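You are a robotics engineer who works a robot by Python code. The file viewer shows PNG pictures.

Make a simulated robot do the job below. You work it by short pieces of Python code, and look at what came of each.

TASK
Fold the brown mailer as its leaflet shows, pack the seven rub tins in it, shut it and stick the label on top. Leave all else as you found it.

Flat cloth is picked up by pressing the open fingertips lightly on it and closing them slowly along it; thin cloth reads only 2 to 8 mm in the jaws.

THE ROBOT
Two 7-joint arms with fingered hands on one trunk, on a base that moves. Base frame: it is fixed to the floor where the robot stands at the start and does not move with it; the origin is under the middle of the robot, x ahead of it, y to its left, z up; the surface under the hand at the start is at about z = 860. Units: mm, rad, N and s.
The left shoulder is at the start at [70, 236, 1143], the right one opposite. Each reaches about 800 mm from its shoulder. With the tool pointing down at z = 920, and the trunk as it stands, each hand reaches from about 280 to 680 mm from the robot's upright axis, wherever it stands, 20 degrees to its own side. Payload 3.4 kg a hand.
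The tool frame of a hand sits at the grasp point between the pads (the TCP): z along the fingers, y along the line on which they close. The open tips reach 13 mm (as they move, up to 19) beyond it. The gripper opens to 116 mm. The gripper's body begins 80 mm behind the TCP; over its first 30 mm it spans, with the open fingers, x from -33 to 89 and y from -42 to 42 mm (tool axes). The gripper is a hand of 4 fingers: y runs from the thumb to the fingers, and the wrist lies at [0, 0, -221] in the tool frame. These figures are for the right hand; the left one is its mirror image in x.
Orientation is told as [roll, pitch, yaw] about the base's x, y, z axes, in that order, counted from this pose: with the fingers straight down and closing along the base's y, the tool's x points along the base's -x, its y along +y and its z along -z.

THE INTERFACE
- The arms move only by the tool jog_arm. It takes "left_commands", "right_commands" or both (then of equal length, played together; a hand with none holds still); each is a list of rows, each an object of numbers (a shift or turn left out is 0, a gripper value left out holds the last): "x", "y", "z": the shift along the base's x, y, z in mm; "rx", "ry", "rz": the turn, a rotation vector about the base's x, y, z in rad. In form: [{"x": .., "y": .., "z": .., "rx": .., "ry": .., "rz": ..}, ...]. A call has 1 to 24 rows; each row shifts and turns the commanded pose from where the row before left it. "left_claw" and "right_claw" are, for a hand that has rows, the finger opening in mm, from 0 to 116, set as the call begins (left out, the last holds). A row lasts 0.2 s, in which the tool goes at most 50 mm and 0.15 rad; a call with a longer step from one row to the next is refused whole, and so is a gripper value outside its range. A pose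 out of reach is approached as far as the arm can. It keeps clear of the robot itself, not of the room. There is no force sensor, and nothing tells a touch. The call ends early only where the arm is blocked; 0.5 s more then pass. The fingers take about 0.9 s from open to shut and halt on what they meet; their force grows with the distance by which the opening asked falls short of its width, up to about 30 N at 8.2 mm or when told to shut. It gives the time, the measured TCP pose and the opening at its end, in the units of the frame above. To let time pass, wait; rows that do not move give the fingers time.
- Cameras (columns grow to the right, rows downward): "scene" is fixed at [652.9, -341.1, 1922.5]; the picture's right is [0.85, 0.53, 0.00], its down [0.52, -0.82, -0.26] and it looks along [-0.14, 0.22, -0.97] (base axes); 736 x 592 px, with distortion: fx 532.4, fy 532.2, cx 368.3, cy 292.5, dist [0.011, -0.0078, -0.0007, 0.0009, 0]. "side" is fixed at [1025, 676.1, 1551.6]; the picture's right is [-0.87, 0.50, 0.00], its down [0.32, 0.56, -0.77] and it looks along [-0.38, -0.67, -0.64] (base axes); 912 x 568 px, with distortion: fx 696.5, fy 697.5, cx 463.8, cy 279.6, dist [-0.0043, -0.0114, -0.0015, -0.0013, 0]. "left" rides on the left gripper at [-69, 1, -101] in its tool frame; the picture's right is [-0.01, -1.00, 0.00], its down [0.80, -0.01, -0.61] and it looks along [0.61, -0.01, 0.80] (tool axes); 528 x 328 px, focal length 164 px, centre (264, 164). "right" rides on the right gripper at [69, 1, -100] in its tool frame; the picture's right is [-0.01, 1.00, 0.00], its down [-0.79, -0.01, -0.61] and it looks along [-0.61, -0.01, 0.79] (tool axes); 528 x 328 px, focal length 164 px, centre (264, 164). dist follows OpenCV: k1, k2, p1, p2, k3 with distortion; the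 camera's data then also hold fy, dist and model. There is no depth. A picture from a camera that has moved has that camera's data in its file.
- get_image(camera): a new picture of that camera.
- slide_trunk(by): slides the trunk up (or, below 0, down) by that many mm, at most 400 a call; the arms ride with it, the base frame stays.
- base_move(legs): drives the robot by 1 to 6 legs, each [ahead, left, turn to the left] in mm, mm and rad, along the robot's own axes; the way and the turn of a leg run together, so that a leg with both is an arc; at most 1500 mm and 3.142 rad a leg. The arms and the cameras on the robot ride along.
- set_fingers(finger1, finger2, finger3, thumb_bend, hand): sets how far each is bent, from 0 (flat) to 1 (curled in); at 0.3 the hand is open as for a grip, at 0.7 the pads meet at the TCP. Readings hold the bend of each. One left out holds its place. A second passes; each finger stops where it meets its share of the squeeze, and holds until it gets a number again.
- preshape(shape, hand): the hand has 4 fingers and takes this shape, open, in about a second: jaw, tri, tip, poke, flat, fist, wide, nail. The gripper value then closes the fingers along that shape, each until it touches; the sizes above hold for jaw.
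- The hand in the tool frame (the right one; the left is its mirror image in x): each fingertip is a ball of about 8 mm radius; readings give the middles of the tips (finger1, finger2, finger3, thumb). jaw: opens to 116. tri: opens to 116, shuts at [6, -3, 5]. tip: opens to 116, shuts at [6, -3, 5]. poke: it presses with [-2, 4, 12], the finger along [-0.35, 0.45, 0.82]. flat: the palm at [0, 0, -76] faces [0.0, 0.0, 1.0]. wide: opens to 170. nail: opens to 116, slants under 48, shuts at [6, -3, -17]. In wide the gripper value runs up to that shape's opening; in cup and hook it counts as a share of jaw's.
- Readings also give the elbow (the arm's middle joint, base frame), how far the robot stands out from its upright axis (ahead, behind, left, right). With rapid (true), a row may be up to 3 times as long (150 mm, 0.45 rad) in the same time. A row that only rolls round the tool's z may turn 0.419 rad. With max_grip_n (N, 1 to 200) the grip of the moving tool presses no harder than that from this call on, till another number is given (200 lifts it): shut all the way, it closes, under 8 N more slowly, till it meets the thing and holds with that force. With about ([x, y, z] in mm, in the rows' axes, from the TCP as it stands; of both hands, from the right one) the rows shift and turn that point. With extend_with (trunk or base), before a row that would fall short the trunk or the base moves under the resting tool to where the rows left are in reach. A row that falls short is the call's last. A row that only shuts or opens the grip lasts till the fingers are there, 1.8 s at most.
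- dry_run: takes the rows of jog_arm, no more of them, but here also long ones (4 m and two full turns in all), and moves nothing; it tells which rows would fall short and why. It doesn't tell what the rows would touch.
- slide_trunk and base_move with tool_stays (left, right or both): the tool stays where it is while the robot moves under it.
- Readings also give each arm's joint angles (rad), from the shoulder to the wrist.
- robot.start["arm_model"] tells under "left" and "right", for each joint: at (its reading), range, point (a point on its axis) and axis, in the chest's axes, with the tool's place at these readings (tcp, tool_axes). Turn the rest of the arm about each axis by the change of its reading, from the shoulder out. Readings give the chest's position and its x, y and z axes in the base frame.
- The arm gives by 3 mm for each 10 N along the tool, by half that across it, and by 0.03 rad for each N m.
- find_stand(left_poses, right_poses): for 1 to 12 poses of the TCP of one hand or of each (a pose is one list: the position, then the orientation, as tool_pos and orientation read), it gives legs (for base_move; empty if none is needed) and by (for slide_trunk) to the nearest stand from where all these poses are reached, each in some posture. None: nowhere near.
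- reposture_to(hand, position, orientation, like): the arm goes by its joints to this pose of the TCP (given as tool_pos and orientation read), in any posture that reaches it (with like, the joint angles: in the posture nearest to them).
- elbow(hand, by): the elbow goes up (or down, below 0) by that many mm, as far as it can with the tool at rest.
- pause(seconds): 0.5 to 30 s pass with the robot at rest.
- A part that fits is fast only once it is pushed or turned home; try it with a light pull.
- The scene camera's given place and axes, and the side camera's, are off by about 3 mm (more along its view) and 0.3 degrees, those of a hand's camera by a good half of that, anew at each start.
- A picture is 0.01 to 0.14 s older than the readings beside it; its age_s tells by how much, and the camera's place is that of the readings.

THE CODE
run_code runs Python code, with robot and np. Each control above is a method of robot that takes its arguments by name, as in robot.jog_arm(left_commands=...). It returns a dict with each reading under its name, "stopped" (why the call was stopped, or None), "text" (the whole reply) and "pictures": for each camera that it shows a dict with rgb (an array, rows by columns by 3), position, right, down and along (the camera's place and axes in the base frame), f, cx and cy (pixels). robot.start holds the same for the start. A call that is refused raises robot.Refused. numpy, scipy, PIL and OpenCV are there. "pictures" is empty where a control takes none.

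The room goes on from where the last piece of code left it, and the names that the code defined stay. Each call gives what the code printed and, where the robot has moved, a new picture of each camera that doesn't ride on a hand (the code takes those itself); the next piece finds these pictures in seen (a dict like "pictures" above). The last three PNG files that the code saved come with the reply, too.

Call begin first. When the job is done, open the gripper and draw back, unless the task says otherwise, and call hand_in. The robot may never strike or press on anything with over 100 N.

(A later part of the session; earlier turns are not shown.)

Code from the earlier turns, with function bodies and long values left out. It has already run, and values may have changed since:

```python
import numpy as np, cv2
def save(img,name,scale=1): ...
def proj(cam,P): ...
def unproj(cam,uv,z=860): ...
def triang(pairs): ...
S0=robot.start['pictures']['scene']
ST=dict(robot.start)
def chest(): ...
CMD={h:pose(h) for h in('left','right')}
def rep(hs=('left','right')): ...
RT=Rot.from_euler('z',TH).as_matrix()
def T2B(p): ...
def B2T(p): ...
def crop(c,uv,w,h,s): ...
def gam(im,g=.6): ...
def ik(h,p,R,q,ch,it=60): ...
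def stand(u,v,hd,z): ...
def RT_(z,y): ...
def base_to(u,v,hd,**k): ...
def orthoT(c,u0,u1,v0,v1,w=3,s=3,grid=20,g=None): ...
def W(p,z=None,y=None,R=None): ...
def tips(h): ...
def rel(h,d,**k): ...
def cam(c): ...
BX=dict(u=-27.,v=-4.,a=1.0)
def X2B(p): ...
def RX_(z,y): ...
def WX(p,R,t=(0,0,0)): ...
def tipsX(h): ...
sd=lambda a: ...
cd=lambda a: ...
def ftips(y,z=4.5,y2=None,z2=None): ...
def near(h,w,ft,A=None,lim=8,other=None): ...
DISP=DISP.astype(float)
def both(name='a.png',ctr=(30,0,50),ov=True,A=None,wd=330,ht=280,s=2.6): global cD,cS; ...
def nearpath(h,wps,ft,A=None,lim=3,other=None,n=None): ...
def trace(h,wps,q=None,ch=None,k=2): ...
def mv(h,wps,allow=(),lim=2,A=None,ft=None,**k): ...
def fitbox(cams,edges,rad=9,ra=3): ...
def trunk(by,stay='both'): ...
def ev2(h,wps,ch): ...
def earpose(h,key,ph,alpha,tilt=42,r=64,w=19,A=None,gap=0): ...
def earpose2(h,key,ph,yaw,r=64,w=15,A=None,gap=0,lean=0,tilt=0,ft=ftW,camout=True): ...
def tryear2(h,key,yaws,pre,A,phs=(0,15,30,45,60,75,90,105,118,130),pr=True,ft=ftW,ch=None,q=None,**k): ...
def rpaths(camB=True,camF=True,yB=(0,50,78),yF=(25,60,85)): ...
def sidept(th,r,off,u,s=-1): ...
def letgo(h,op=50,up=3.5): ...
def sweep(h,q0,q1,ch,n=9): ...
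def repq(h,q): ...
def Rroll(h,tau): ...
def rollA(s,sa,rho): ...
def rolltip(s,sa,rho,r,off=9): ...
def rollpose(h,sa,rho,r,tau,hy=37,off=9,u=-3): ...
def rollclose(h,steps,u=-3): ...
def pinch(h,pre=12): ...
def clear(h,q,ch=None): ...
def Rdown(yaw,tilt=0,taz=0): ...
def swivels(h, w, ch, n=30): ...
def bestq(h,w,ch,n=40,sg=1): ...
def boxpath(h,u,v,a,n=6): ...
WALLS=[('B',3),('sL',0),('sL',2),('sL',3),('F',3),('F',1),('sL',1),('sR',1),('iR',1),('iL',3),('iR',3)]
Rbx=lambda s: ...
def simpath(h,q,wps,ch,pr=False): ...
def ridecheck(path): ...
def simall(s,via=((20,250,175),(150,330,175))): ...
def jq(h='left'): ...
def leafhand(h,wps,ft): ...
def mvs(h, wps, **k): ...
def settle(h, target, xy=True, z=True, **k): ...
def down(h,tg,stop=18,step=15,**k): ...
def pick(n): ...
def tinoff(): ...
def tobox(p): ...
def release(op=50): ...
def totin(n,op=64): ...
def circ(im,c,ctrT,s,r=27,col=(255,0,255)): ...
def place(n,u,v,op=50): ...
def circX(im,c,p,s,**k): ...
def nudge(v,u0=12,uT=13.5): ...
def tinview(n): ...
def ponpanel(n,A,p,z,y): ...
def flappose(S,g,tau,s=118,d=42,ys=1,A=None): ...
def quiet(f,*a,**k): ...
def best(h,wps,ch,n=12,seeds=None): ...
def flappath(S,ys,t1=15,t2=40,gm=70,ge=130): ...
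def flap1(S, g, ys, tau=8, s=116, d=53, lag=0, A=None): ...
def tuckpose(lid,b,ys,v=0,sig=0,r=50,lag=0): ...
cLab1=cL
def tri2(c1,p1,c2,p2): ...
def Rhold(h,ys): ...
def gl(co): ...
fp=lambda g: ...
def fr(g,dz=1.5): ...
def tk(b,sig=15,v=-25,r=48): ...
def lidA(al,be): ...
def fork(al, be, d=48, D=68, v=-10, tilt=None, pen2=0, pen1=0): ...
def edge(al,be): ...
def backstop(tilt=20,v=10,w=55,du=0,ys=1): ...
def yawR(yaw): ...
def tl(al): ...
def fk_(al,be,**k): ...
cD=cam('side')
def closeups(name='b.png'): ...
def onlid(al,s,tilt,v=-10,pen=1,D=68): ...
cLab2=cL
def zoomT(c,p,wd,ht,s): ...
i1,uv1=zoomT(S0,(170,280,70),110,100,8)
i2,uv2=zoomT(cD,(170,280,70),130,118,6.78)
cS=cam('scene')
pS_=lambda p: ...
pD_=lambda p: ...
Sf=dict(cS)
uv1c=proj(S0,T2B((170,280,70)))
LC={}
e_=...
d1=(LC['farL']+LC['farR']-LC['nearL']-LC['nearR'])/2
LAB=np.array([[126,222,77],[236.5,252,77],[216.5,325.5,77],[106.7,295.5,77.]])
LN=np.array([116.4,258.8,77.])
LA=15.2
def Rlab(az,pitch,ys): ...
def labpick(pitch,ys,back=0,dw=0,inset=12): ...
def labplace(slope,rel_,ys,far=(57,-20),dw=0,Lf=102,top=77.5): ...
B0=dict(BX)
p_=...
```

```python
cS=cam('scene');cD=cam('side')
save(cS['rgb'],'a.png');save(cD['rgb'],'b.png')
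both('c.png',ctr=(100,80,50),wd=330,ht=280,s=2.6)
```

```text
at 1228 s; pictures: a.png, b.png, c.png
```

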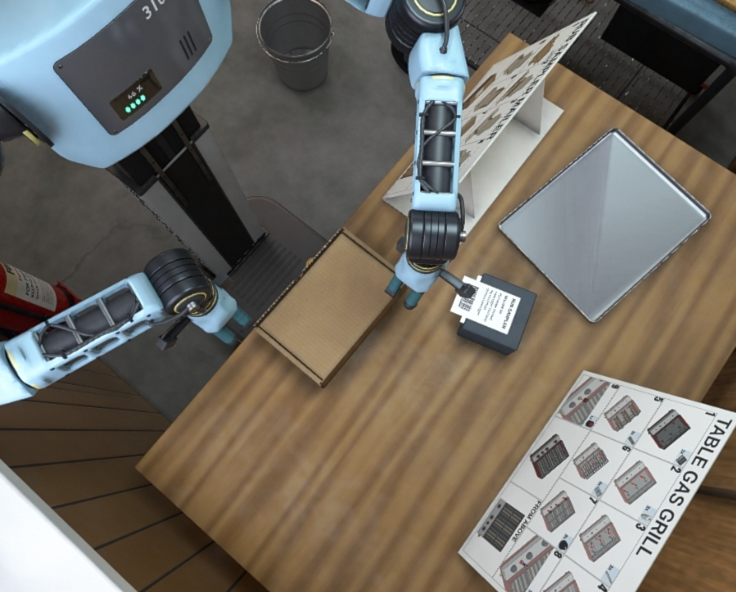

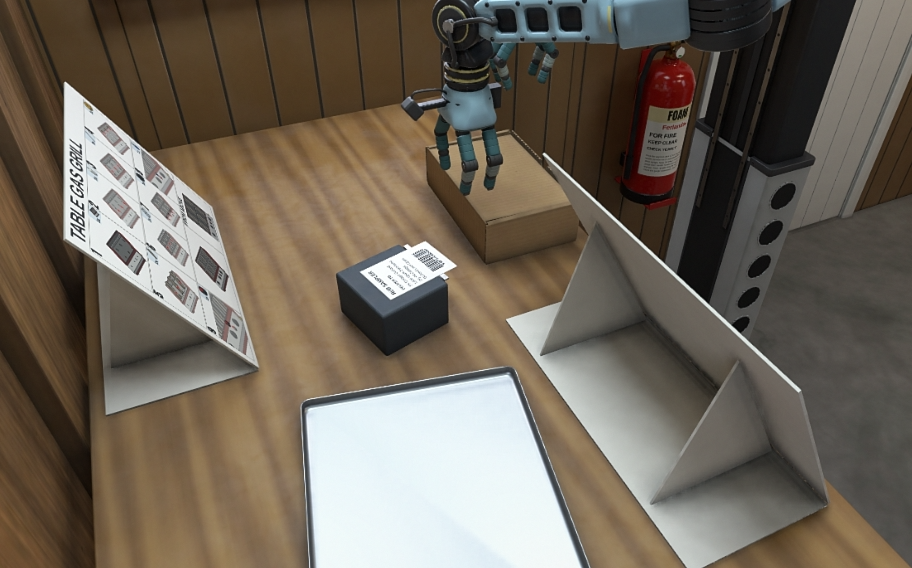

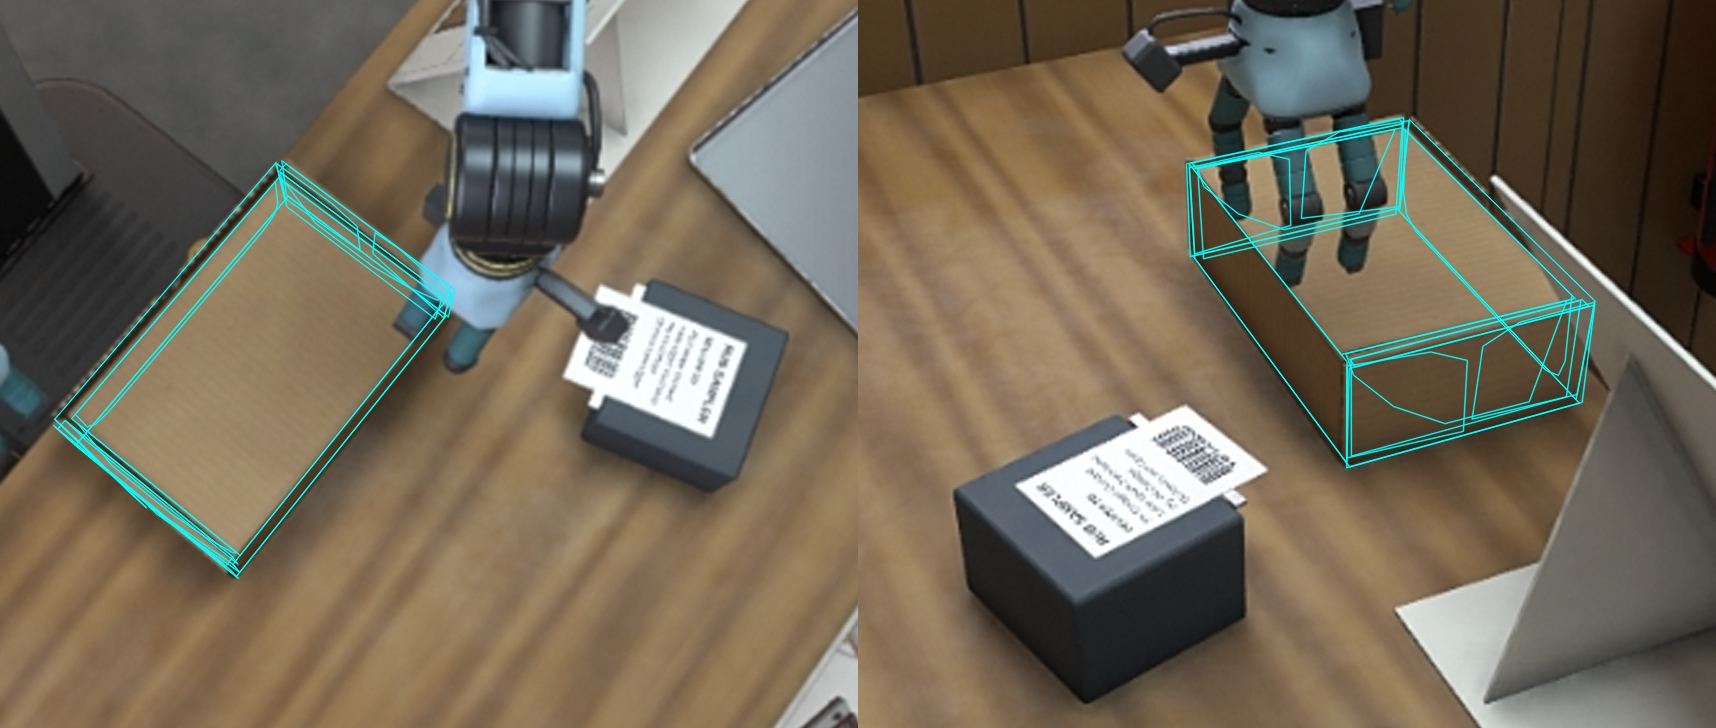

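```python
rep();print(ST['chest position'])
LIDCHK=False
R270=yawR(270)
wps=[WX((60,140,170),yawR(330)),WX((10,168,150),R270),WX((10,168,30),R270),WX((10,60,30),R270)]
trace('left',wps,k=4)
nearpath('left',wps,ftips(48),lim=12)
print(clear('right',jq('right')),B2T(ST['right_elbow']))
trace('right',[WX((-60,-150,200),CMD['right'][1])],k=2)
```

```text
left p [ 583.3  -80.9 1027.4] o [-0.003, 0.001, -0.108] err [-0.  -0.8 -2.6] [-0.003  0.001  0.   ] open 56.4 q [ 1.28  0.33 -1.61  1.26  1.34 -1.36  2.53] elb [ 411.  165. 1318.]
right p [ 336.2 -314.6 1029.2] o [0.004, -0.004, 1.459] err [-0.3  0.2 -0.8] [ 0.004  0.004 -0.004] open 52.0 q [ 0.84  1.1  -1.4   2.36  1.   -1.46 -1.88] elb [ 189. -578. 1301.]
[60.1, -95.8, 1395.3]
    [ 1.28  0.37 -1.61  1.32  1.34 -1.36  2.47] True ('leaf', 96) [-145.  444.  458.]
    [ 1.29  0.5  -1.65  1.53  1.33 -1.35  2.21] True ('leaf', 76) [-155.  477.  463.]
    [ 1.3   0.57 -1.69  1.65  1.32 -1.33  1.89] True ('leaf', 65) [-163.  496.  466.]
    [ 1.31  0.62 -1.74  1.73  1.3  -1.3   1.54] True ('leaf', 58) [-170.  509.  469.]
    [ 1.32  0.68 -1.79  1.81  1.28 -1.26  1.2 ] True ('leaf', 52) [-177.  522.  472.]
    [ 1.15  0.56 -1.86  1.57  1.17 -1.08  1.16] True ('leaf', 43) [-177.  495.  428.]
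    [ 1.09  0.33 -1.85  1.37  1.16 -1.08  1.21] True ('tab', 62) [-165.  436.  404.]
    [ 1.07  0.19 -1.84  1.26  1.17 -1.1   1.23] True ('tab', 62) [-162.  398.  398.]
near left {(2, 'sL-tip'): 9.0, (2, 'rL-tip'): 9.0, (2, 'eBL-tip'): 11.0, (2, 'sL-dist'): 8.0, (2, 'rL-dist'): 8.0, (2, 'eFL-dist'): 11.0, (2, 'eBL-dist'): 10.0, (2, 'sL-prox'): 7.0, (2, 'rL-prox'): 7.0, (2, 'eFL-prox'): 10.0, (2, 'eBL-prox'): 9.0, (3, 'B-prox'): 6.0, (3, 'B-dist'): 8.0, (3, 'lid-prox'): -11.0, (3, 'lid-dist'): -0.0, (3, 'dL-tip'): -7.0, (3, 'dL-dist'): -7.0, (3, 'dL-prox'): -7.0, (3, 'eFL-prox'): -10.0, (3, 'eFL-dist'): -9.0, (3, 'eFL-tip'): -8.0, (3, 'eBL-prox'): -9.0, (3, 'eBL-dist'): -9.0, (3, 'eBL-tip'): -7.0, (3, 'sL-prox'): -7.0, (3, 'sL-dist'): -6.0, (3, 'sL-tip'): -5.0, (3, 'rL-prox'): -10.0, (3, 'rL-dist'): 0.0, (3, 'iL-prox'): -9.0, (3, 'iL-dist'): -8.0, (3, 'iL-tip'): -7.0}
('wall', 52) [-288.93485183 -330.51249809  440.8       ]
    [ 0.87  1.08 -1.37  2.32  1.06 -1.48 -1.91] True ('wall', 55) [-279. -327.  442.]
    [ 0.94  1.04 -1.31  2.23  1.15 -1.53 -1.98] True ('wall', 61) [-265. -321.  446.]
    [ 0.94  1.04 -1.31  2.23  1.15 -1.53 -1.98] True ('wall', 61) [-265. -321.  446.]
at 1228 s; pictures: none, as the robot has not moved
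```

```python
mvs('right',[WX((-60,-150,200),CMD['right'][1])])
mv('left',[WX((60,140,170),yawR(330))],lc=80,quiet=True)
mvs('left',[WX((30,160,160),yawR(300)),WX((10,168,150),R270),WX((10,168,90),R270),WX((10,168,30),R270)])
rep();print(clear('left',jq('left')),np.round(tipsX('left'),1))
both('a.png',ctr=(0,80,50))
```

```text
left p [489.9 -13.  887.6] o [-0.003, 0.003, -1.678] err [-0.3 -1.4 -2.4] [0.003 0.003 0.001] open 81.3 q [ 1.1   0.53 -1.86  1.48  1.15 -1.04  1.14] elb [ 382.  222. 1276.]
right p [ 386.4 -320.3 1059.7] o [0.004, -0.004, 1.459] err [ 0.2 -0.1 -0.3] [ 0.004  0.004 -0.004] open 52.0 q [ 0.94  1.04 -1.31  2.24  1.14 -1.53 -1.97] elb [ 212. -569. 1304.]
('leaf', 42) [[ 58.  147.8  21.8]
 [ 57.3 185.7  22.5]
 [-39.1 185.5  23.2]
 [-38.4 148.8  22.3]]
at 1235 s; pictures: scene, side, a.png
```

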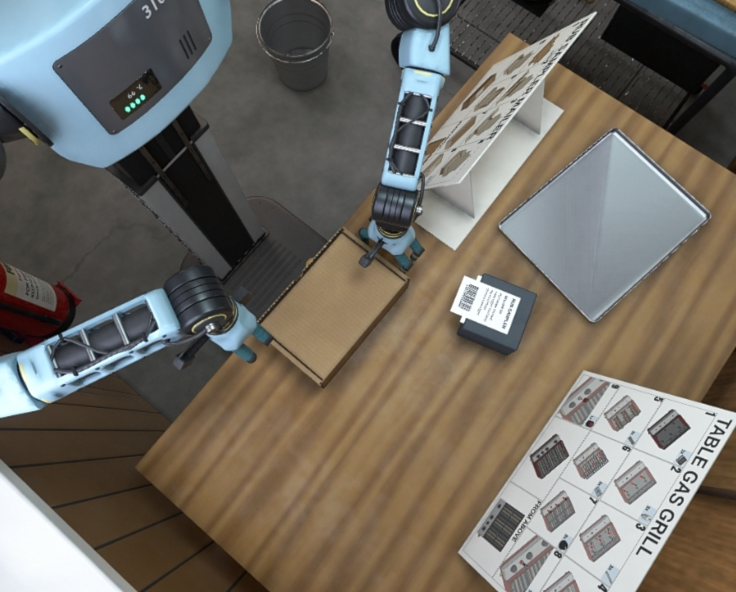

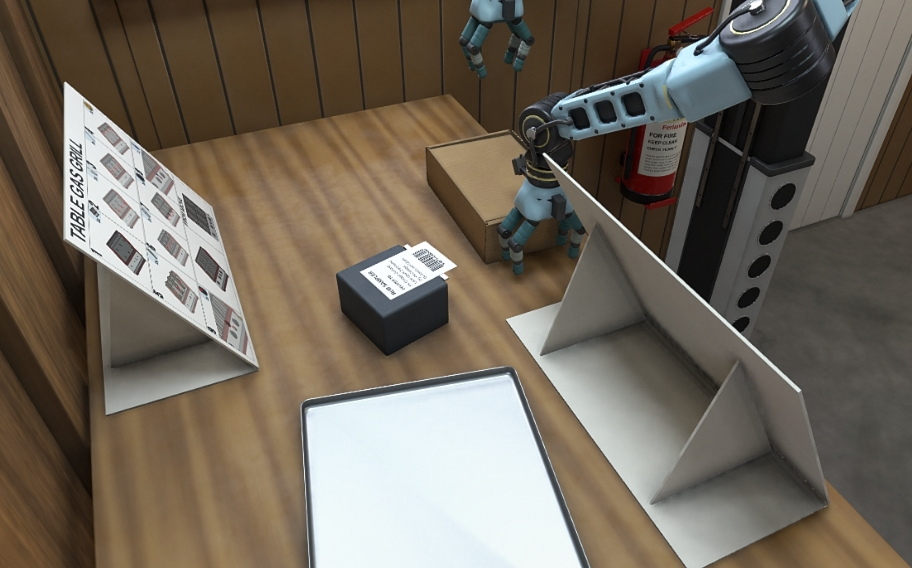

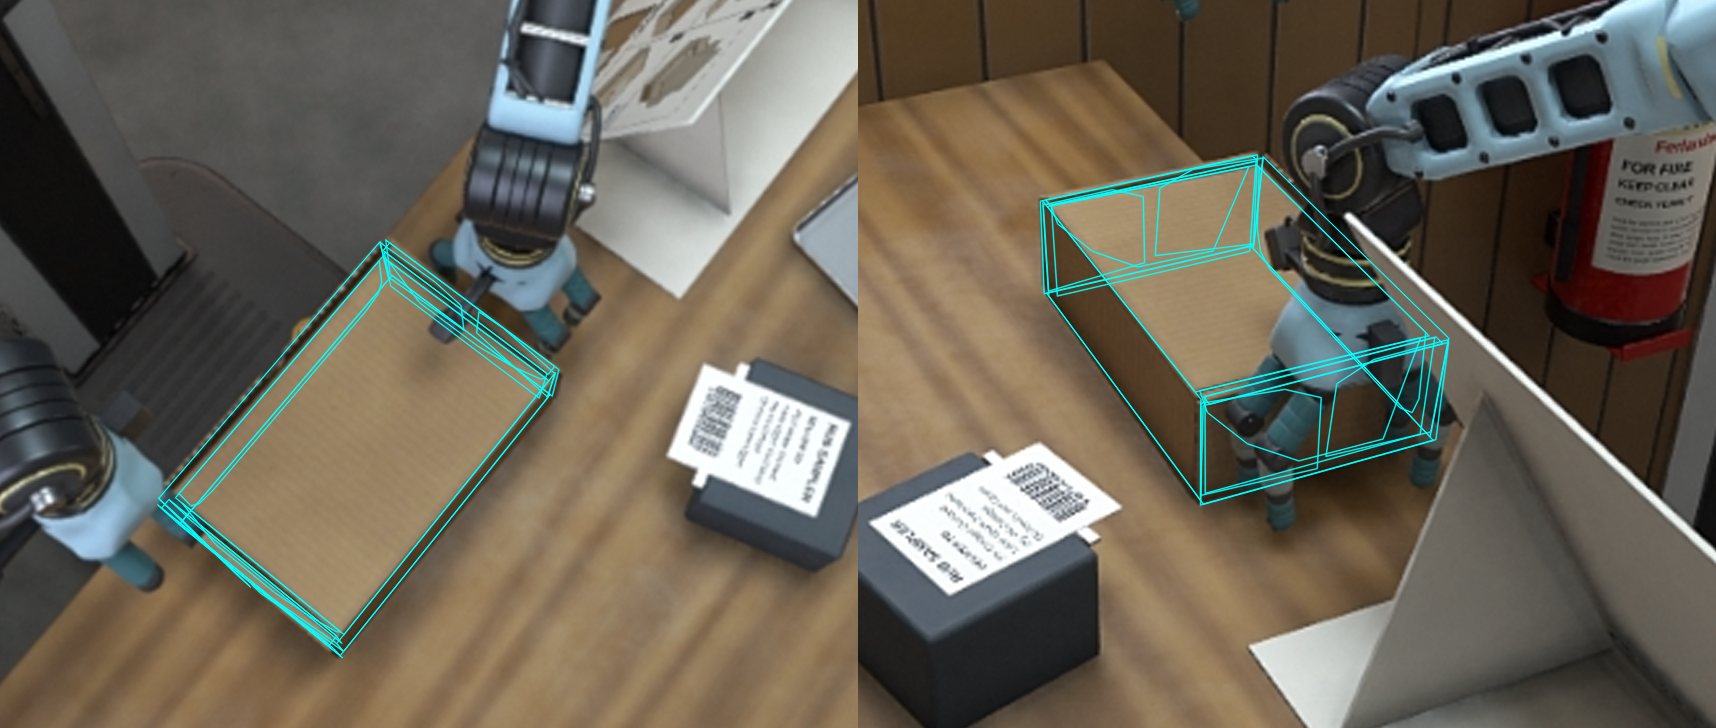

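```python
rel('left',(0,-40,0),step=5)
BX['v']-=34
cS=cam('scene');cD=cam('side');fitbox([cS,cD],WALLS,rad=9,ra=3)
both('a.png',ctr=(0,30,50))
```

```text
left p [486.8 -51.5 888.9] o [-0.002, -0.001, -1.678] err [ 0.8 -0.1 -1.1] [-0.001  0.002  0.001] open 79.2 q [ 1.1   0.41 -1.86  1.43  1.16 -1.06  1.19] elb [ 389.  191. 1268.]
box {'u': -54.4, 'v': 68.5, 'a': -0.4}
at 1237 s; pictures: scene, side, a.png
```

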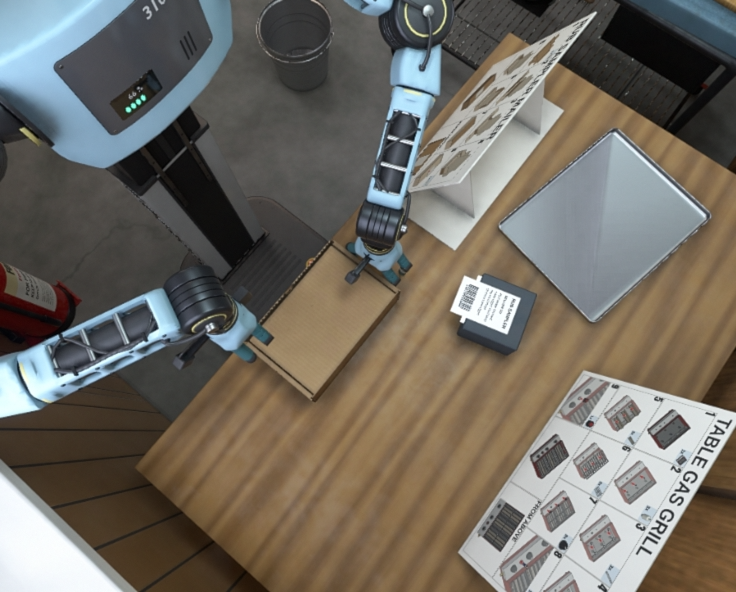

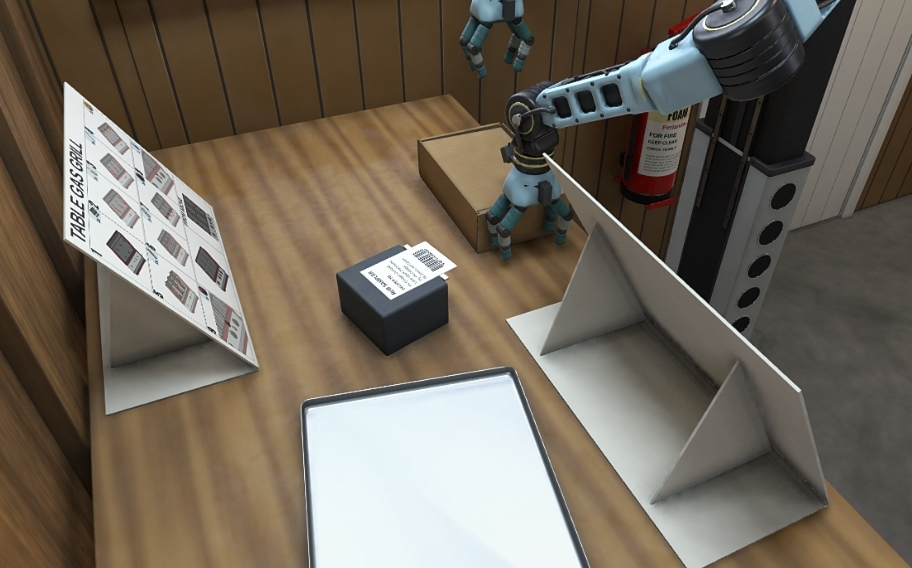

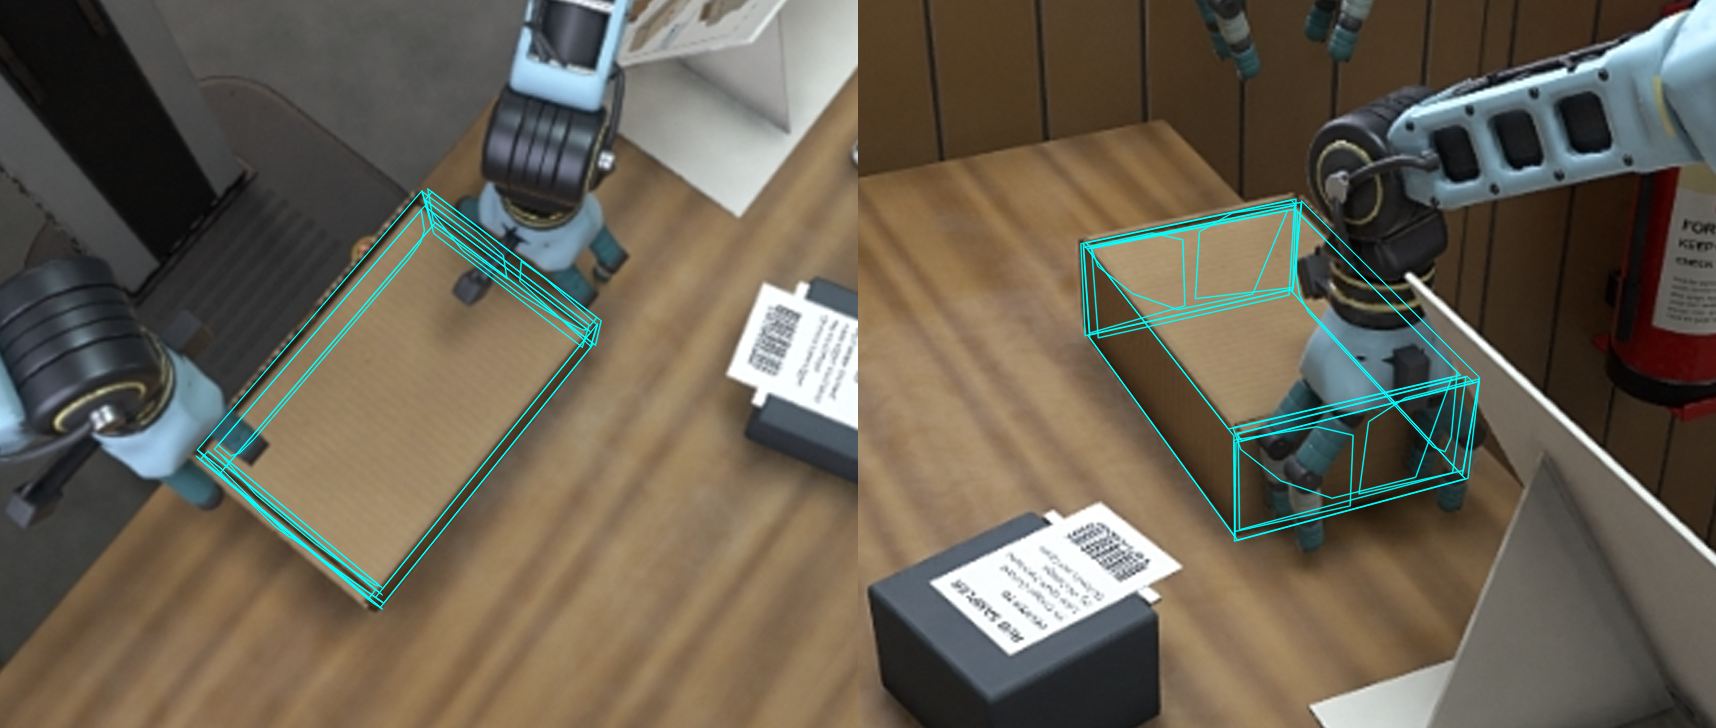

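```python
rel('left',(2,-72,0),step=6)
rel('left',(0,18,0),step=9,quiet=True)
rel('left',(0,10,130),step=25)
BX['v']-=75;BX['u']=-57
cS=cam('scene');cD=cam('side');fitbox([cS,cD],WALLS,rad=5,ra=2)
both('a.png',ctr=(0,0,50));print(WALLS)
save(np.hstack([orthoT(cS,-170,60,-170,160,w=77,s=3,grid=20),orthoT(cD,-170,60,-170,160,w=77,s=3,grid=20)]),'b.png')
```

```text
left p [ 481.3 -124.5  888.1] o [-0.002, -0.001, -1.678] err [ 0.9 -1.3 -1.9] [-0.001  0.002  0.001] open 79.8 q [ 1.06  0.18 -1.82  1.24  1.16 -1.11  1.22] elb [ 390.  130. 1256.]
left p [ 484.   -94.7 1019.4] o [0.002, 0.001, -1.678] err [ 0.6  0.7 -0.6] [ 0.001 -0.002  0.001] open 80.6 q [ 1.3   0.42 -1.73  1.68  1.28 -1.34  1.31] elb [ 406.  193. 1320.]
box {'u': -52.6, 'v': -7.4, 'a': -0.3}
[('B', 3), ('sL', 0), ('sL', 2), ('sL', 3), ('F', 3), ('F', 1), ('sL', 1), ('sR', 1), ('iR', 1), ('iL', 3), ('iR', 3)]
at 1243 s; pictures: scene, side, a.png, b.png
```

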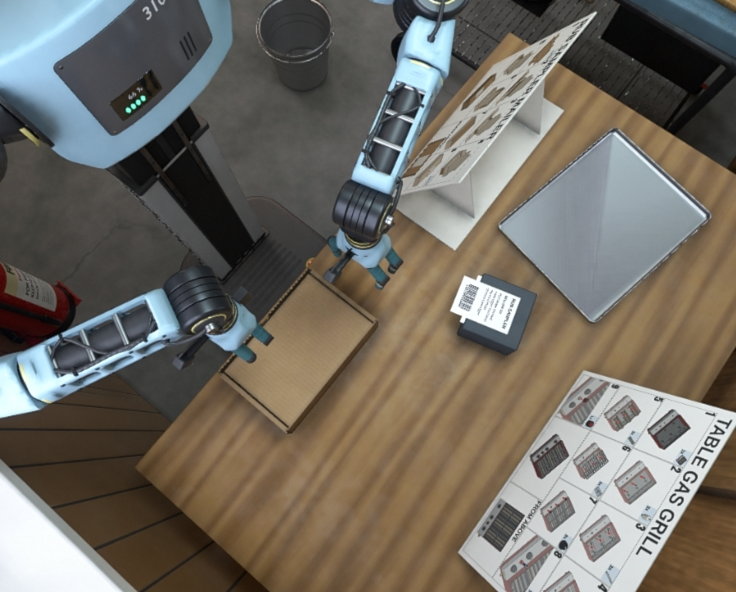

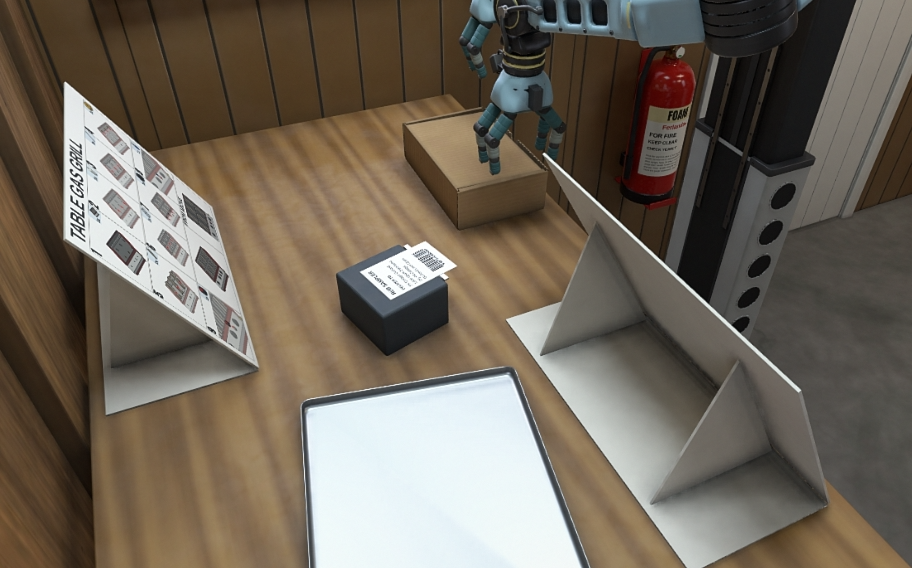

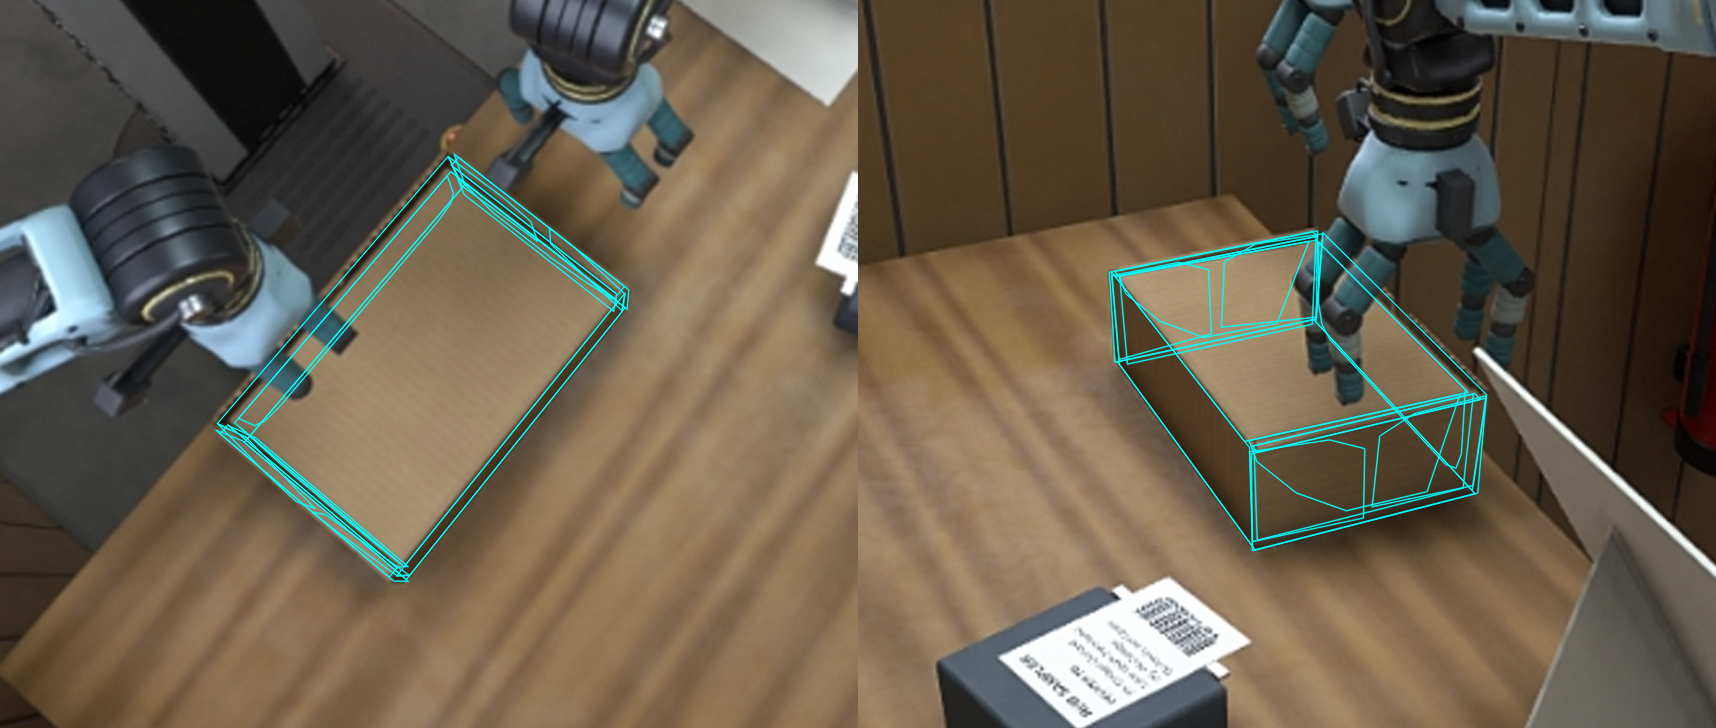

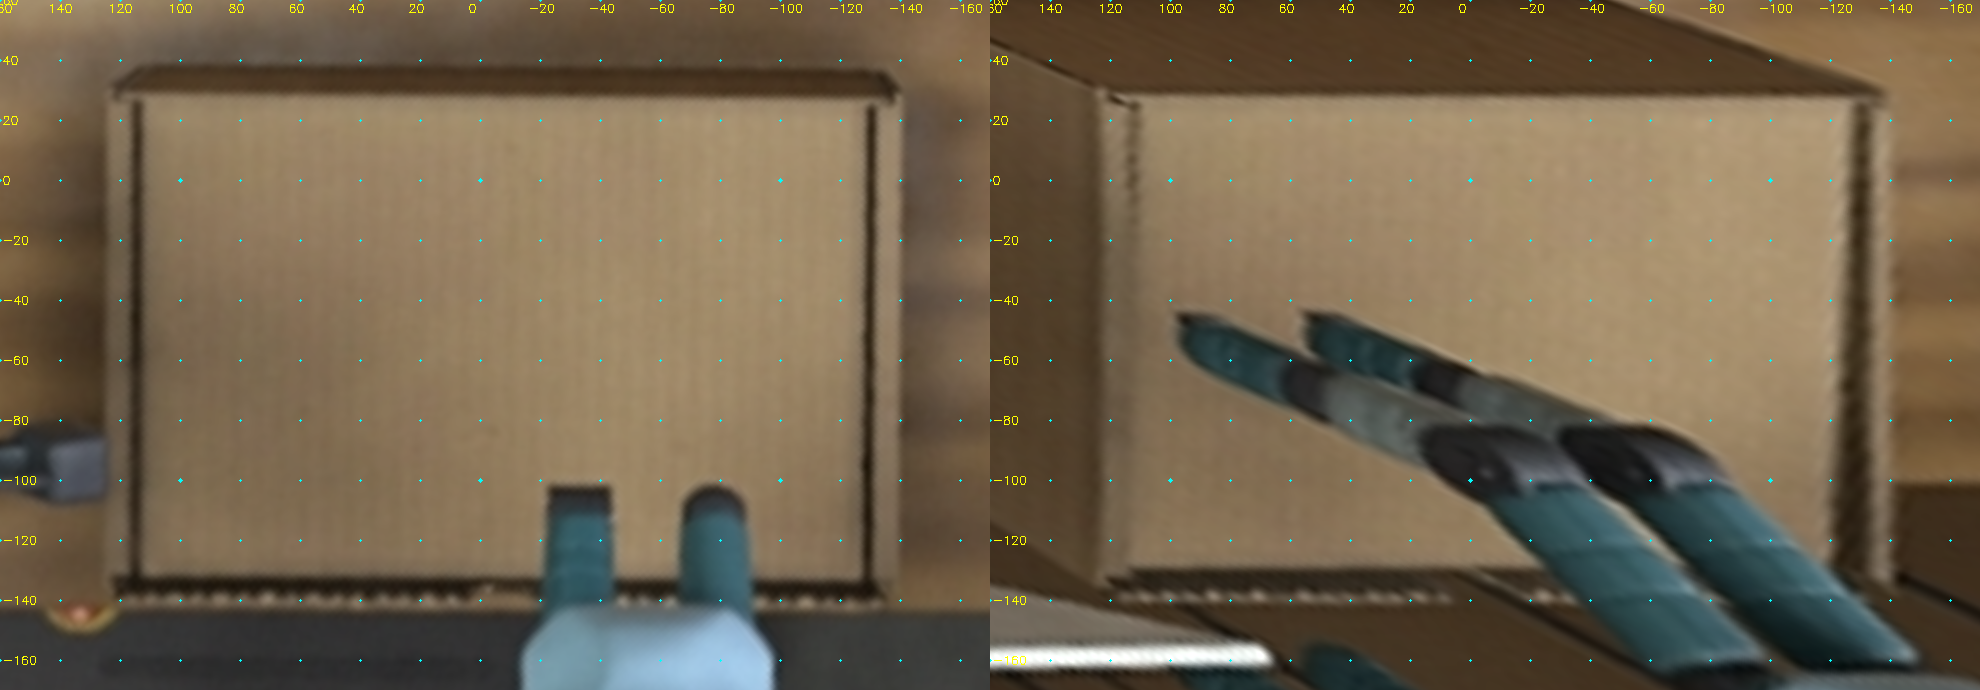

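```python
BX.update(u=-55.5,v=-8.,a=.1)
def labway(ys=1,pitch=12):
    return [W((20,200,190),R=Rlab(5,65,ys)),W((70,235,160),R=Rlab(12,35,ys)),labpick(pitch,ys,40,45),labpick(pitch,ys,40,0),labpick(pitch,ys),labpick(pitch,ys,40,70),
            W((20,150,190),R=Rlab(8,25,ys)),labplace(15,12,ys,dw=70),labplace(15,12,ys),labplace(15,12,ys,far=(10,-20))]
for s in [(-472,136,0,1395),(-472,136,0,1340),(-472,136,0,1300),(-472,136,0,1260),(-540,136,0,1300),(-540,136,0,1260),(-540,80,0,1300),(-540,80,0,1260),(-560,60,0,1260),(-580,60,0,1240),(-520,60,0,1280),(-520,60,10,1280),(-560,40,10,1260),(-560,136,-10,1260)]:
    ch=stand(*s);print(s,ev2('left',labway(),ch),'| R',ev2('right',[WX((45,-20,150),RX_((0,.2,-1),(-1,0,0))),WX((45,-20,90),RX_((0,.2,-1),(-1,0,0)))],ch))
```

```text
(-472, 136, 0, 1395) (True, 0.0, ('disp', 32), array([ 0.59, -0.4 , -2.07,  1.09, -0.27, -1.67,  2.01])) | R (True, 0.3, ('wall', 63), array([ 0.86,  0.73, -1.31,  1.53,  1.21, -1.18, -2.4 ]))
(-472, 136, 0, 1340) (True, 0.0, ('disp', 32), array([ 0.78, -0.4 , -2.07,  1.33, -0.1 , -1.83,  2.  ])) | R (True, 0.23, ('sill', 49), array([ 0.92,  0.8 , -1.27,  1.66,  1.25, -1.29, -2.34]))
(-472, 136, 0, 1300) (True, 0.0, ('disp', 32), array([ 0.87, -0.4 , -2.02,  1.46, -0.04, -1.91,  1.97])) | R (True, 0.21, ('sill', 29), array([ 0.97,  0.83, -1.23,  1.74,  1.3 , -1.37, -2.31]))
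(-472, 136, 0, 1260) (True, 0.0, ('disp', 32), array([ 0.95, -0.4 , -1.95,  1.56,  0.01, -1.99,  1.93])) | R (True, 0.2, ('sill', 14), array([ 1.02,  0.85, -1.18,  1.79,  1.35, -1.46, -2.28]))
(-540, 136, 0, 1300) (True, 0.0, ('disp', 32), array([ 1.08, -0.4 , -2.05,  1.38,  0.17, -1.74,  2.04])) | R (True, 0.27, ('sill', 45), array([ 1.05,  0.64, -1.21,  1.38,  1.32, -1.4 , -2.48]))
(-540, 136, 0, 1260) (True, 0.01, ('disp', 32), array([ 1.2 , -0.39, -2.  ,  1.49,  0.26, -1.8 ,  2.03])) | R (True, 0.19, ('sill', 35), array([ 1.1 ,  0.66, -1.18,  1.44,  1.35, -1.48, -2.45]))
(-540, 80, 0, 1300) (True, 0.19, ('disp', 32), array([ 1.05, -0.17, -2.  ,  1.64,  0.03, -1.81,  2.  ])) | R (True, 0.23, ('sill', 24), array([ 1.06,  0.5 , -1.23,  1.34,  1.27, -1.41, -2.39]))
(-540, 80, 0, 1260) (True, 0.13, ('disp', 32), array([ 1.16, -0.17, -1.96,  1.74,  0.13, -1.88,  2.  ])) | R (True, 0.16, ('sill', 16), array([ 1.12,  0.53, -1.2 ,  1.4 ,  1.31, -1.49, -2.36]))
(-560, 60, 0, 1260) (True, 0.17, ('disp', 32), array([ 1.16, -0.08, -1.94,  1.79,  0.09, -1.84,  1.96])) | R (True, 0.15, ('sill', 19), array([ 1.15,  0.42, -1.21,  1.25,  1.3 , -1.48, -2.39]))
(-580, 60, 0, 1240) (True, 0.2, ('disp', 32), array([ 1.24, -0.06, -1.91,  1.79,  0.16, -1.81,  1.95])) | R (True, 0.13, ('sill', 26), array([ 1.21,  0.36, -1.19,  1.13,  1.31, -1.51, -2.45]))
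(-520, 60, 0, 1280) (True, 0.09, ('disp', 32), array([ 1.06, -0.11, -1.99,  1.8 ,  0.01, -1.92,  1.99])) | R (True, 0.18, ('sill', 7), array([ 1.07,  0.52, -1.23,  1.46,  1.27, -1.45, -2.28]))
(-520, 60, 10, 1280) (True, 0.14, ('disp', 32), array([ 1.09, -0.26, -2.03,  1.7 ,  0.05, -1.8 ,  1.96])) | R (True, 0.22, ('sill', 4), array([ 1.  ,  0.82, -1.18,  1.69,  1.3 , -1.41, -2.18]))
(-560, 40, 10, 1260) (True, 0.24, ('disp', 32), array([ 1.18, -0.16, -1.97,  1.75,  0.08, -1.72,  1.92])) | R (True, 0.17, ('sill', 4), array([ 1.08,  0.68, -1.17,  1.48,  1.32, -1.46, -2.25]))
(-560, 136, -10, 1260) (True, 0.13, ('disp', 32), array([ 1.19, -0.19, -1.93,  1.59,  0.23, -1.88,  2.05])) | R (True, 0.17, ('sill', 59), array([ 1.21,  0.26, -1.22,  1.01,  1.32, -1.49, -2.64]))
at 1243 s; pictures: none, as the robot has not moved
```

```python
print({k:v for k,v in ST.items() if 'stand' in k or 'out' in k or 'robot' in k})
res=[]
for u in(-530,-560,-590):
  for v in(80,110,136):
    for hd in(0,-6,-12):
      for z in(1290,1330):
        ch=stand(u,v,hd,z);a=ev2('left',labway(),ch)
        if not a[0] or a[1]<.12: continue
        b=ev2('right',[WX((45,-20,150),RX_((0,.2,-1),(-1,0,0))),WX((45,-20,90),RX_((0,.2,-1),(-1,0,0)))],ch)
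        res.append(((u,v,hd,z),a[1],a[2],b[0],b[1],b[2]))
for r in res:print(r)
```

```text
{'robot x, y, heading': [55.7, -94.8, -0.107], 'stands out': [494.0, 263.0, 385.0, 524.0], "left joints allow a turn about the tool's z of": [4.363, -1.745], "right joints allow a turn about the tool's z of": [5.236, -1.047], 'right hand out of reach, approached as far as the arm can': 'row 1', 'left hand out of reach, approached as far as the arm can': 'row 1'}
((-530, 80, 0, 1290), 0.15, ('disp', 32), True, 0.21, ('sill', 18))
((-530, 80, 0, 1330), 0.22, ('disp', 32), True, 0.29, ('sill', 33))
((-530, 80, -6, 1330), 0.15, ('disp', 32), True, 0.27, ('sill', 37))
((-530, 110, -6, 1330), 0.18, ('disp', 32), True, 0.29, ('sill', 47))
((-530, 136, -12, 1330), 0.14, ('disp', 32), True, 0.29, ('sill', 64))
((-560, 80, 0, 1290), 0.23, ('disp', 32), True, 0.22, ('sill', 29))
((-560, 80, 0, 1330), 0.24, ('disp', 32), True, 0.29, ('sill', 43))
((-560, 80, -6, 1290), 0.16, ('disp', 32), True, 0.21, ('sill', 37))
((-560, 80, -6, 1330), 0.23, ('disp', 32), True, 0.28, ('sill', 49))
((-560, 80, -12, 1330), 0.16, ('disp', 32), True, 0.28, ('sill', 60))
((-560, 110, 0, 1290), 0.13, ('disp', 32), True, 0.23, ('sill', 39))
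((-560, 110, 0, 1330), 0.12, ('disp', 32), True, 0.31, ('sill', 53))
((-560, 110, -6, 1290), 0.19, ('disp', 32), True, 0.22, ('sill', 47))
((-560, 110, -6, 1330), 0.22, ('disp', 32), True, 0.3, ('sill', 59))
((-560, 110, -12, 1330), 0.19, ('disp', 32), True, 0.26, ('sill', 69))
((-560, 136, -6, 1290), 0.13, ('disp', 32), True, 0.23, ('sill', 57))
((-560, 136, -12, 1290), 0.15, ('disp', 32), True, 0.23, ('sill', 68))
((-560, 136, -12, 1330), 0.22, ('disp', 32), True, 0.22, ('sill', 78))
((-590, 80, 0, 1290), 0.26, ('disp', 32), True, 0.23, ('sill', 42))
((-590, 80, 0, 1330), 0.25, ('disp', 32), True, 0.3, ('sill', 55))
((-590, 80, -6, 1290), 0.24, ('disp', 32), True, 0.23, ('sill', 52))
((-590, 80, -6, 1330), 0.31, ('disp', 32), True, 0.25, ('sill', 64))
((-590, 80, -12, 1290), 0.17, ('disp', 32), False, 0.07, ('sill', 66))
((-590, 80, -12, 1330), 0.24, ('disp', 32), False, 0.07, ('sill', 77))
((-590, 110, 0, 1290), 0.14, ('disp', 32), True, 0.24, ('sill', 52))
((-590, 110, 0, 1330), 0.12, ('disp', 32), True, 0.32, ('sill', 64))
((-590, 110, -6, 1290), 0.25, ('disp', 32), True, 0.23, ('sill', 62))
((-590, 110, -6, 1330), 0.24, ('disp', 32), True, 0.22, ('sill', 73))
((-590, 110, -12, 1290), 0.19, ('disp', 32), True, 0.08, ('sill', 75))
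((-590, 110, -12, 1330), 0.26, ('disp', 32), False, 0.02, ('sill', 86))
((-590, 136, -6, 1290), 0.15, ('disp', 32), True, 0.24, ('sill', 72))
((-590, 136, -6, 1330), 0.13, ('disp', 32), True, 0.19, ('sill', 83))
((-590, 136, -12, 1290), 0.23, ('disp', 32), True, 0.07, ('sill', 85))
((-590, 136, -12, 1330), 0.25, ('disp', 32), False, 0.01, ('sill', 95))
at 1243 s; pictures: none, as the robot has not moved
```

```python
c0=chest();ok=True
for h in('left','right'):
    q=jq(h)
    for s in [(-510,130,0,1395),(-545,115,0,1395),(-575,100,0,1395),(-575,100,-6,1395),(-575,100,-6,1360),(-575,100,-6,1330)]:
        ch=stand(*s);q,o=ik(h,*CMD[h],q,ch);c=clear(h,q,ch);print(h,s,o,c,np.round(q,2));ok&=o and c[1]>25
print(ok)
if ok:
    base_to(-575,100,-6,tool_stays='both')
    trunk(1330-ST['chest position'][2])
    print(clear('left',jq('left')),clear('right',jq('right')))
```

```text
left (-510, 130, 0, 1395) True ('leaf', 133) [ 1.3   0.36 -1.7   1.48  1.33 -1.33  1.16]
left (-545, 115, 0, 1395) True ('leaf', 133) [ 1.31  0.34 -1.69  1.33  1.37 -1.32  1.03]
left (-575, 100, 0, 1395) True ('leaf', 133) [ 1.31  0.31 -1.67  1.18  1.4  -1.32  0.91]
left (-575, 100, -6, 1395) True ('leaf', 133) [ 1.31  0.5  -1.68  1.35  1.39 -1.3   0.99]
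left (-575, 100, -6, 1360) True ('leaf', 133) [ 1.37  0.53 -1.65  1.41  1.42 -1.37  1.01]
left (-575, 100, -6, 1330) True ('leaf', 133) [ 1.41  0.55 -1.63  1.45  1.45 -1.42  1.02]
right (-510, 130, 0, 1395) True ('wall', 73) [ 0.98  0.94 -1.3   2.06  1.18 -1.54 -2.06]
right (-545, 115, 0, 1395) True ('wall', 81) [ 1.02  0.82 -1.29  1.91  1.18 -1.56 -2.1 ]
right (-575, 100, 0, 1395) True ('sill', 87) [ 1.05  0.72 -1.29  1.76  1.18 -1.57 -2.15]
right (-575, 100, -6, 1395) True ('sill', 92) [ 1.09  0.55 -1.32  1.64  1.17 -1.58 -2.21]
right (-575, 100, -6, 1360) True ('sill', 74) [ 1.14  0.56 -1.28  1.68  1.22 -1.65 -2.19]
right (-575, 100, -6, 1330) True ('sill', 62) [ 1.19  0.56 -1.25  1.7   1.26 -1.71 -2.18]
True
stand [-578.   99.] -6.0 [-48.5, -119.2, 1395.4]
left p [ 485.8  -95.5 1019.5] o [0.0, 0.001, -1.679] err [0. 0. 0.] [0. 0. 0.] open 80.6 q [ 1.31  0.51 -1.68  1.37  1.39 -1.3   1.  ] elb [ 328.  153. 1326.]
right p [ 385.9 -319.4 1060.3] o [0.002, -0.005, 1.456] err [0. 0. 0.] [0. 0. 0.] open 52.0 q [ 1.1   0.56 -1.33  1.66  1.18 -1.58 -2.19] elb [ 157. -531. 1293.]
[-48.1, -119.8, 1329.1]
left p [ 484.2  -95.  1019.4] o [0.002, 0.001, -1.679] err [0. 0. 0.] [0. 0. 0.] open 80.6 q [ 1.42  0.56 -1.63  1.48  1.45 -1.42  1.03] elb [ 328.  168. 1294.]
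right p [ 385.5 -319.4 1060.7] o [0.0, -0.005, 1.456] err [0. 0. 0.] [0. 0. 0.] open 52.0 q [ 1.19  0.57 -1.26  1.72  1.27 -1.71 -2.15] elb [ 166. -535. 1246.]
('leaf', 131) ('sill', 60)
at 1249 s; pictures: scene, side
```

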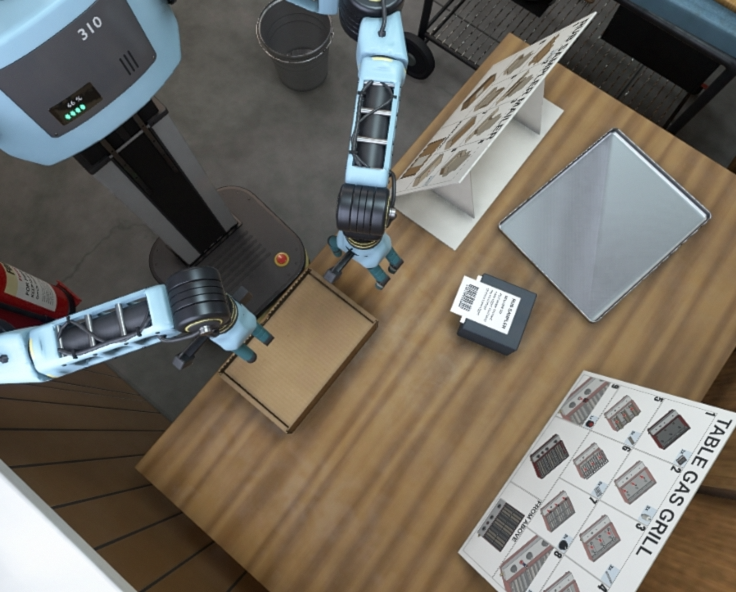

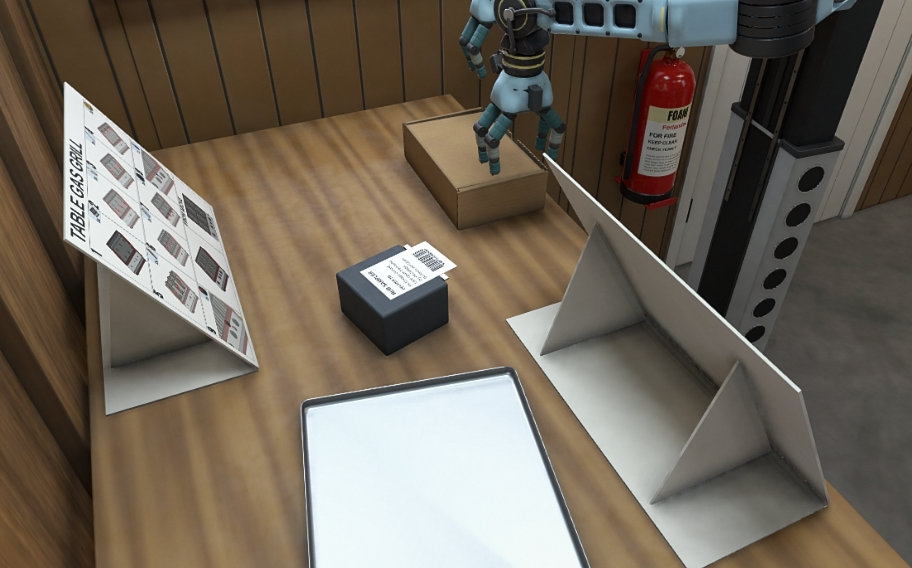

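```python
PP=7
way=[W((20,200,190),R=Rlab(5,65,1)),W((70,235,160),R=Rlab(12,35,1)),labpick(15,1,40,45),labpick(PP,1,35,15),labpick(PP,1,35,0),labpick(PP,1)]
trace('left',way,k=4);nearpath('left',way,ftips(20),lim=25)
```

```text
[ 1.44  0.58 -1.64  1.52  1.38 -1.38  1.08] True ('leaf', 127) [-227.  431.  434.]
    [ 1.48  0.65 -1.69  1.64  1.06 -1.26  1.3 ] True ('leaf', 112) [-232.  446.  444.]
    [ 1.41  0.66 -1.81  1.69  0.56 -1.2   1.64] True ('leaf', 94) [-237.  450.  425.]
    [ 1.27  0.57 -1.91  1.55  0.06 -1.26  1.98] True ('leaf', 86) [-238.  431.  387.]
    [ 1.06  0.36 -2.01  1.13 -0.31 -1.33  2.3 ] True ('tab', 54) [-248.  376.  329.]
    [ 1.02  0.25 -2.01  0.85 -0.31 -1.17  2.36] True ('disp', 32) [-252.  349.  317.]
near left {(2, 'DISP-tip'): 34.0, (3, 'DISP-tip'): 18.0, (3, 'sL-cam'): 25.0, (3, 'rL-cam'): 25.0, (4, 'eBL-cam'): 18.0, (4, 'sL-cam'): 16.0, (4, 'rL-cam'): 16.0, (4, 'DISP-tip'): 21.0, (4, 'B-cam'): 23.0, (4, 'sL-wrist'): 23.0, (4, 'rL-wrist'): 23.0, (4, 'iL-cam'): 23.0, (5, 'B-cam'): 22.0, (5, 'eBL-cam'): 22.0, (5, 'sL-cam'): 18.0, (5, 'rL-cam'): 18.0, (5, 'DISP-tip'): 12.0}
at 1249 s; pictures: none, as the robot has not moved
```

```python
mv('left',[way[0]],lc=28,quiet=True)
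mvs('left',way[1:5]);rep(['left']);print(clear('left',jq('left')))
def labov(c,im,s,ctr=None,wd=None,ht=None):
    for P,col in((LAB,(255,0,0)),(np.c_[DISP,[76]*4],(0,255,0))):
        for a,b in zip(P,np.roll(P,1,0)):
            q=proj(c,T2B(np.linspace(a,b,6)))
            q=q*s if ctr is None else (q-ctr+[wd/2,ht/2])*s
            cv2.polylines(im,[np.round(q*8).astype(np.int32)],False,col,1,cv2.LINE_AA,3)
    for t in tips('left'):
        q=proj(c,T2B(t));q=q*s if ctr is None else (q-ctr+[wd/2,ht/2])*s
        cv2.circle(im,tuple(np.round(q).astype(int).tolist()),3,(255,255,0),-1)
    return im
def lview(c,pT,wd,ht,s,ov=True,g=None):
    uv=proj(c,T2B(pT));im=np.ascontiguousarray(crop(c,uv,wd,ht,s))
    if g:im=np.ascontiguousarray(gam(im,g))
    return labov(c,im,s,uv,wd,ht) if ov else im
cL=cam('left');cS=cam('scene');cD=cam('side')
save(lview(cL,LN,330,240,4),'a.png')
save(np.hstack([lview(cS,LN,170,150,5),lview(cD,LN,170,150,5)]),'b.png');print(np.round(tips('left'),1))
```

```text
left p [626.9 -41.8 935.8] o [1.45, 0.0, -1.407] err [ 0.6 -3.3 -1.7] [ 0.    -0.001  0.003] open 27.8 q [ 1.02  0.31 -2.01  1.03 -0.33 -1.3   2.33] elb [ 296.  111. 1177.]
('tab', 41)
Traceback (most recent call last):
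  File "code254", line 18, in <module>
    save(lview(cL,LN,330,240,4),'a.png')
         ~~~~~^^^^^^^^^^^^^^^^^
  File "code254", line 16, in lview
    return labov(c,im,s,uv,wd,ht) if ov else im
           ~~~~~^^^^^^^^^^^^^^^^^
  File "code254", line 6, in labov
    q=proj(c,T2B(np.linspace(a,b,6)))
             ~~~^^^^^^^^^^^^^^^^^^^^
  File "code10", line 4, in T2B
    def T2B(p): return TO+RT@np.asarray(p,float)
                          ~~^~~~~~~~~~~~~~~~~~~~
ValueError: matmul: Input operand 1 has a mismatch in its core dimension 0, with gufunc signature (n?,k),(k,m?)->(n?,m?) (size 6 is different from 3)
at 1255 s; pictures: scene, side
```

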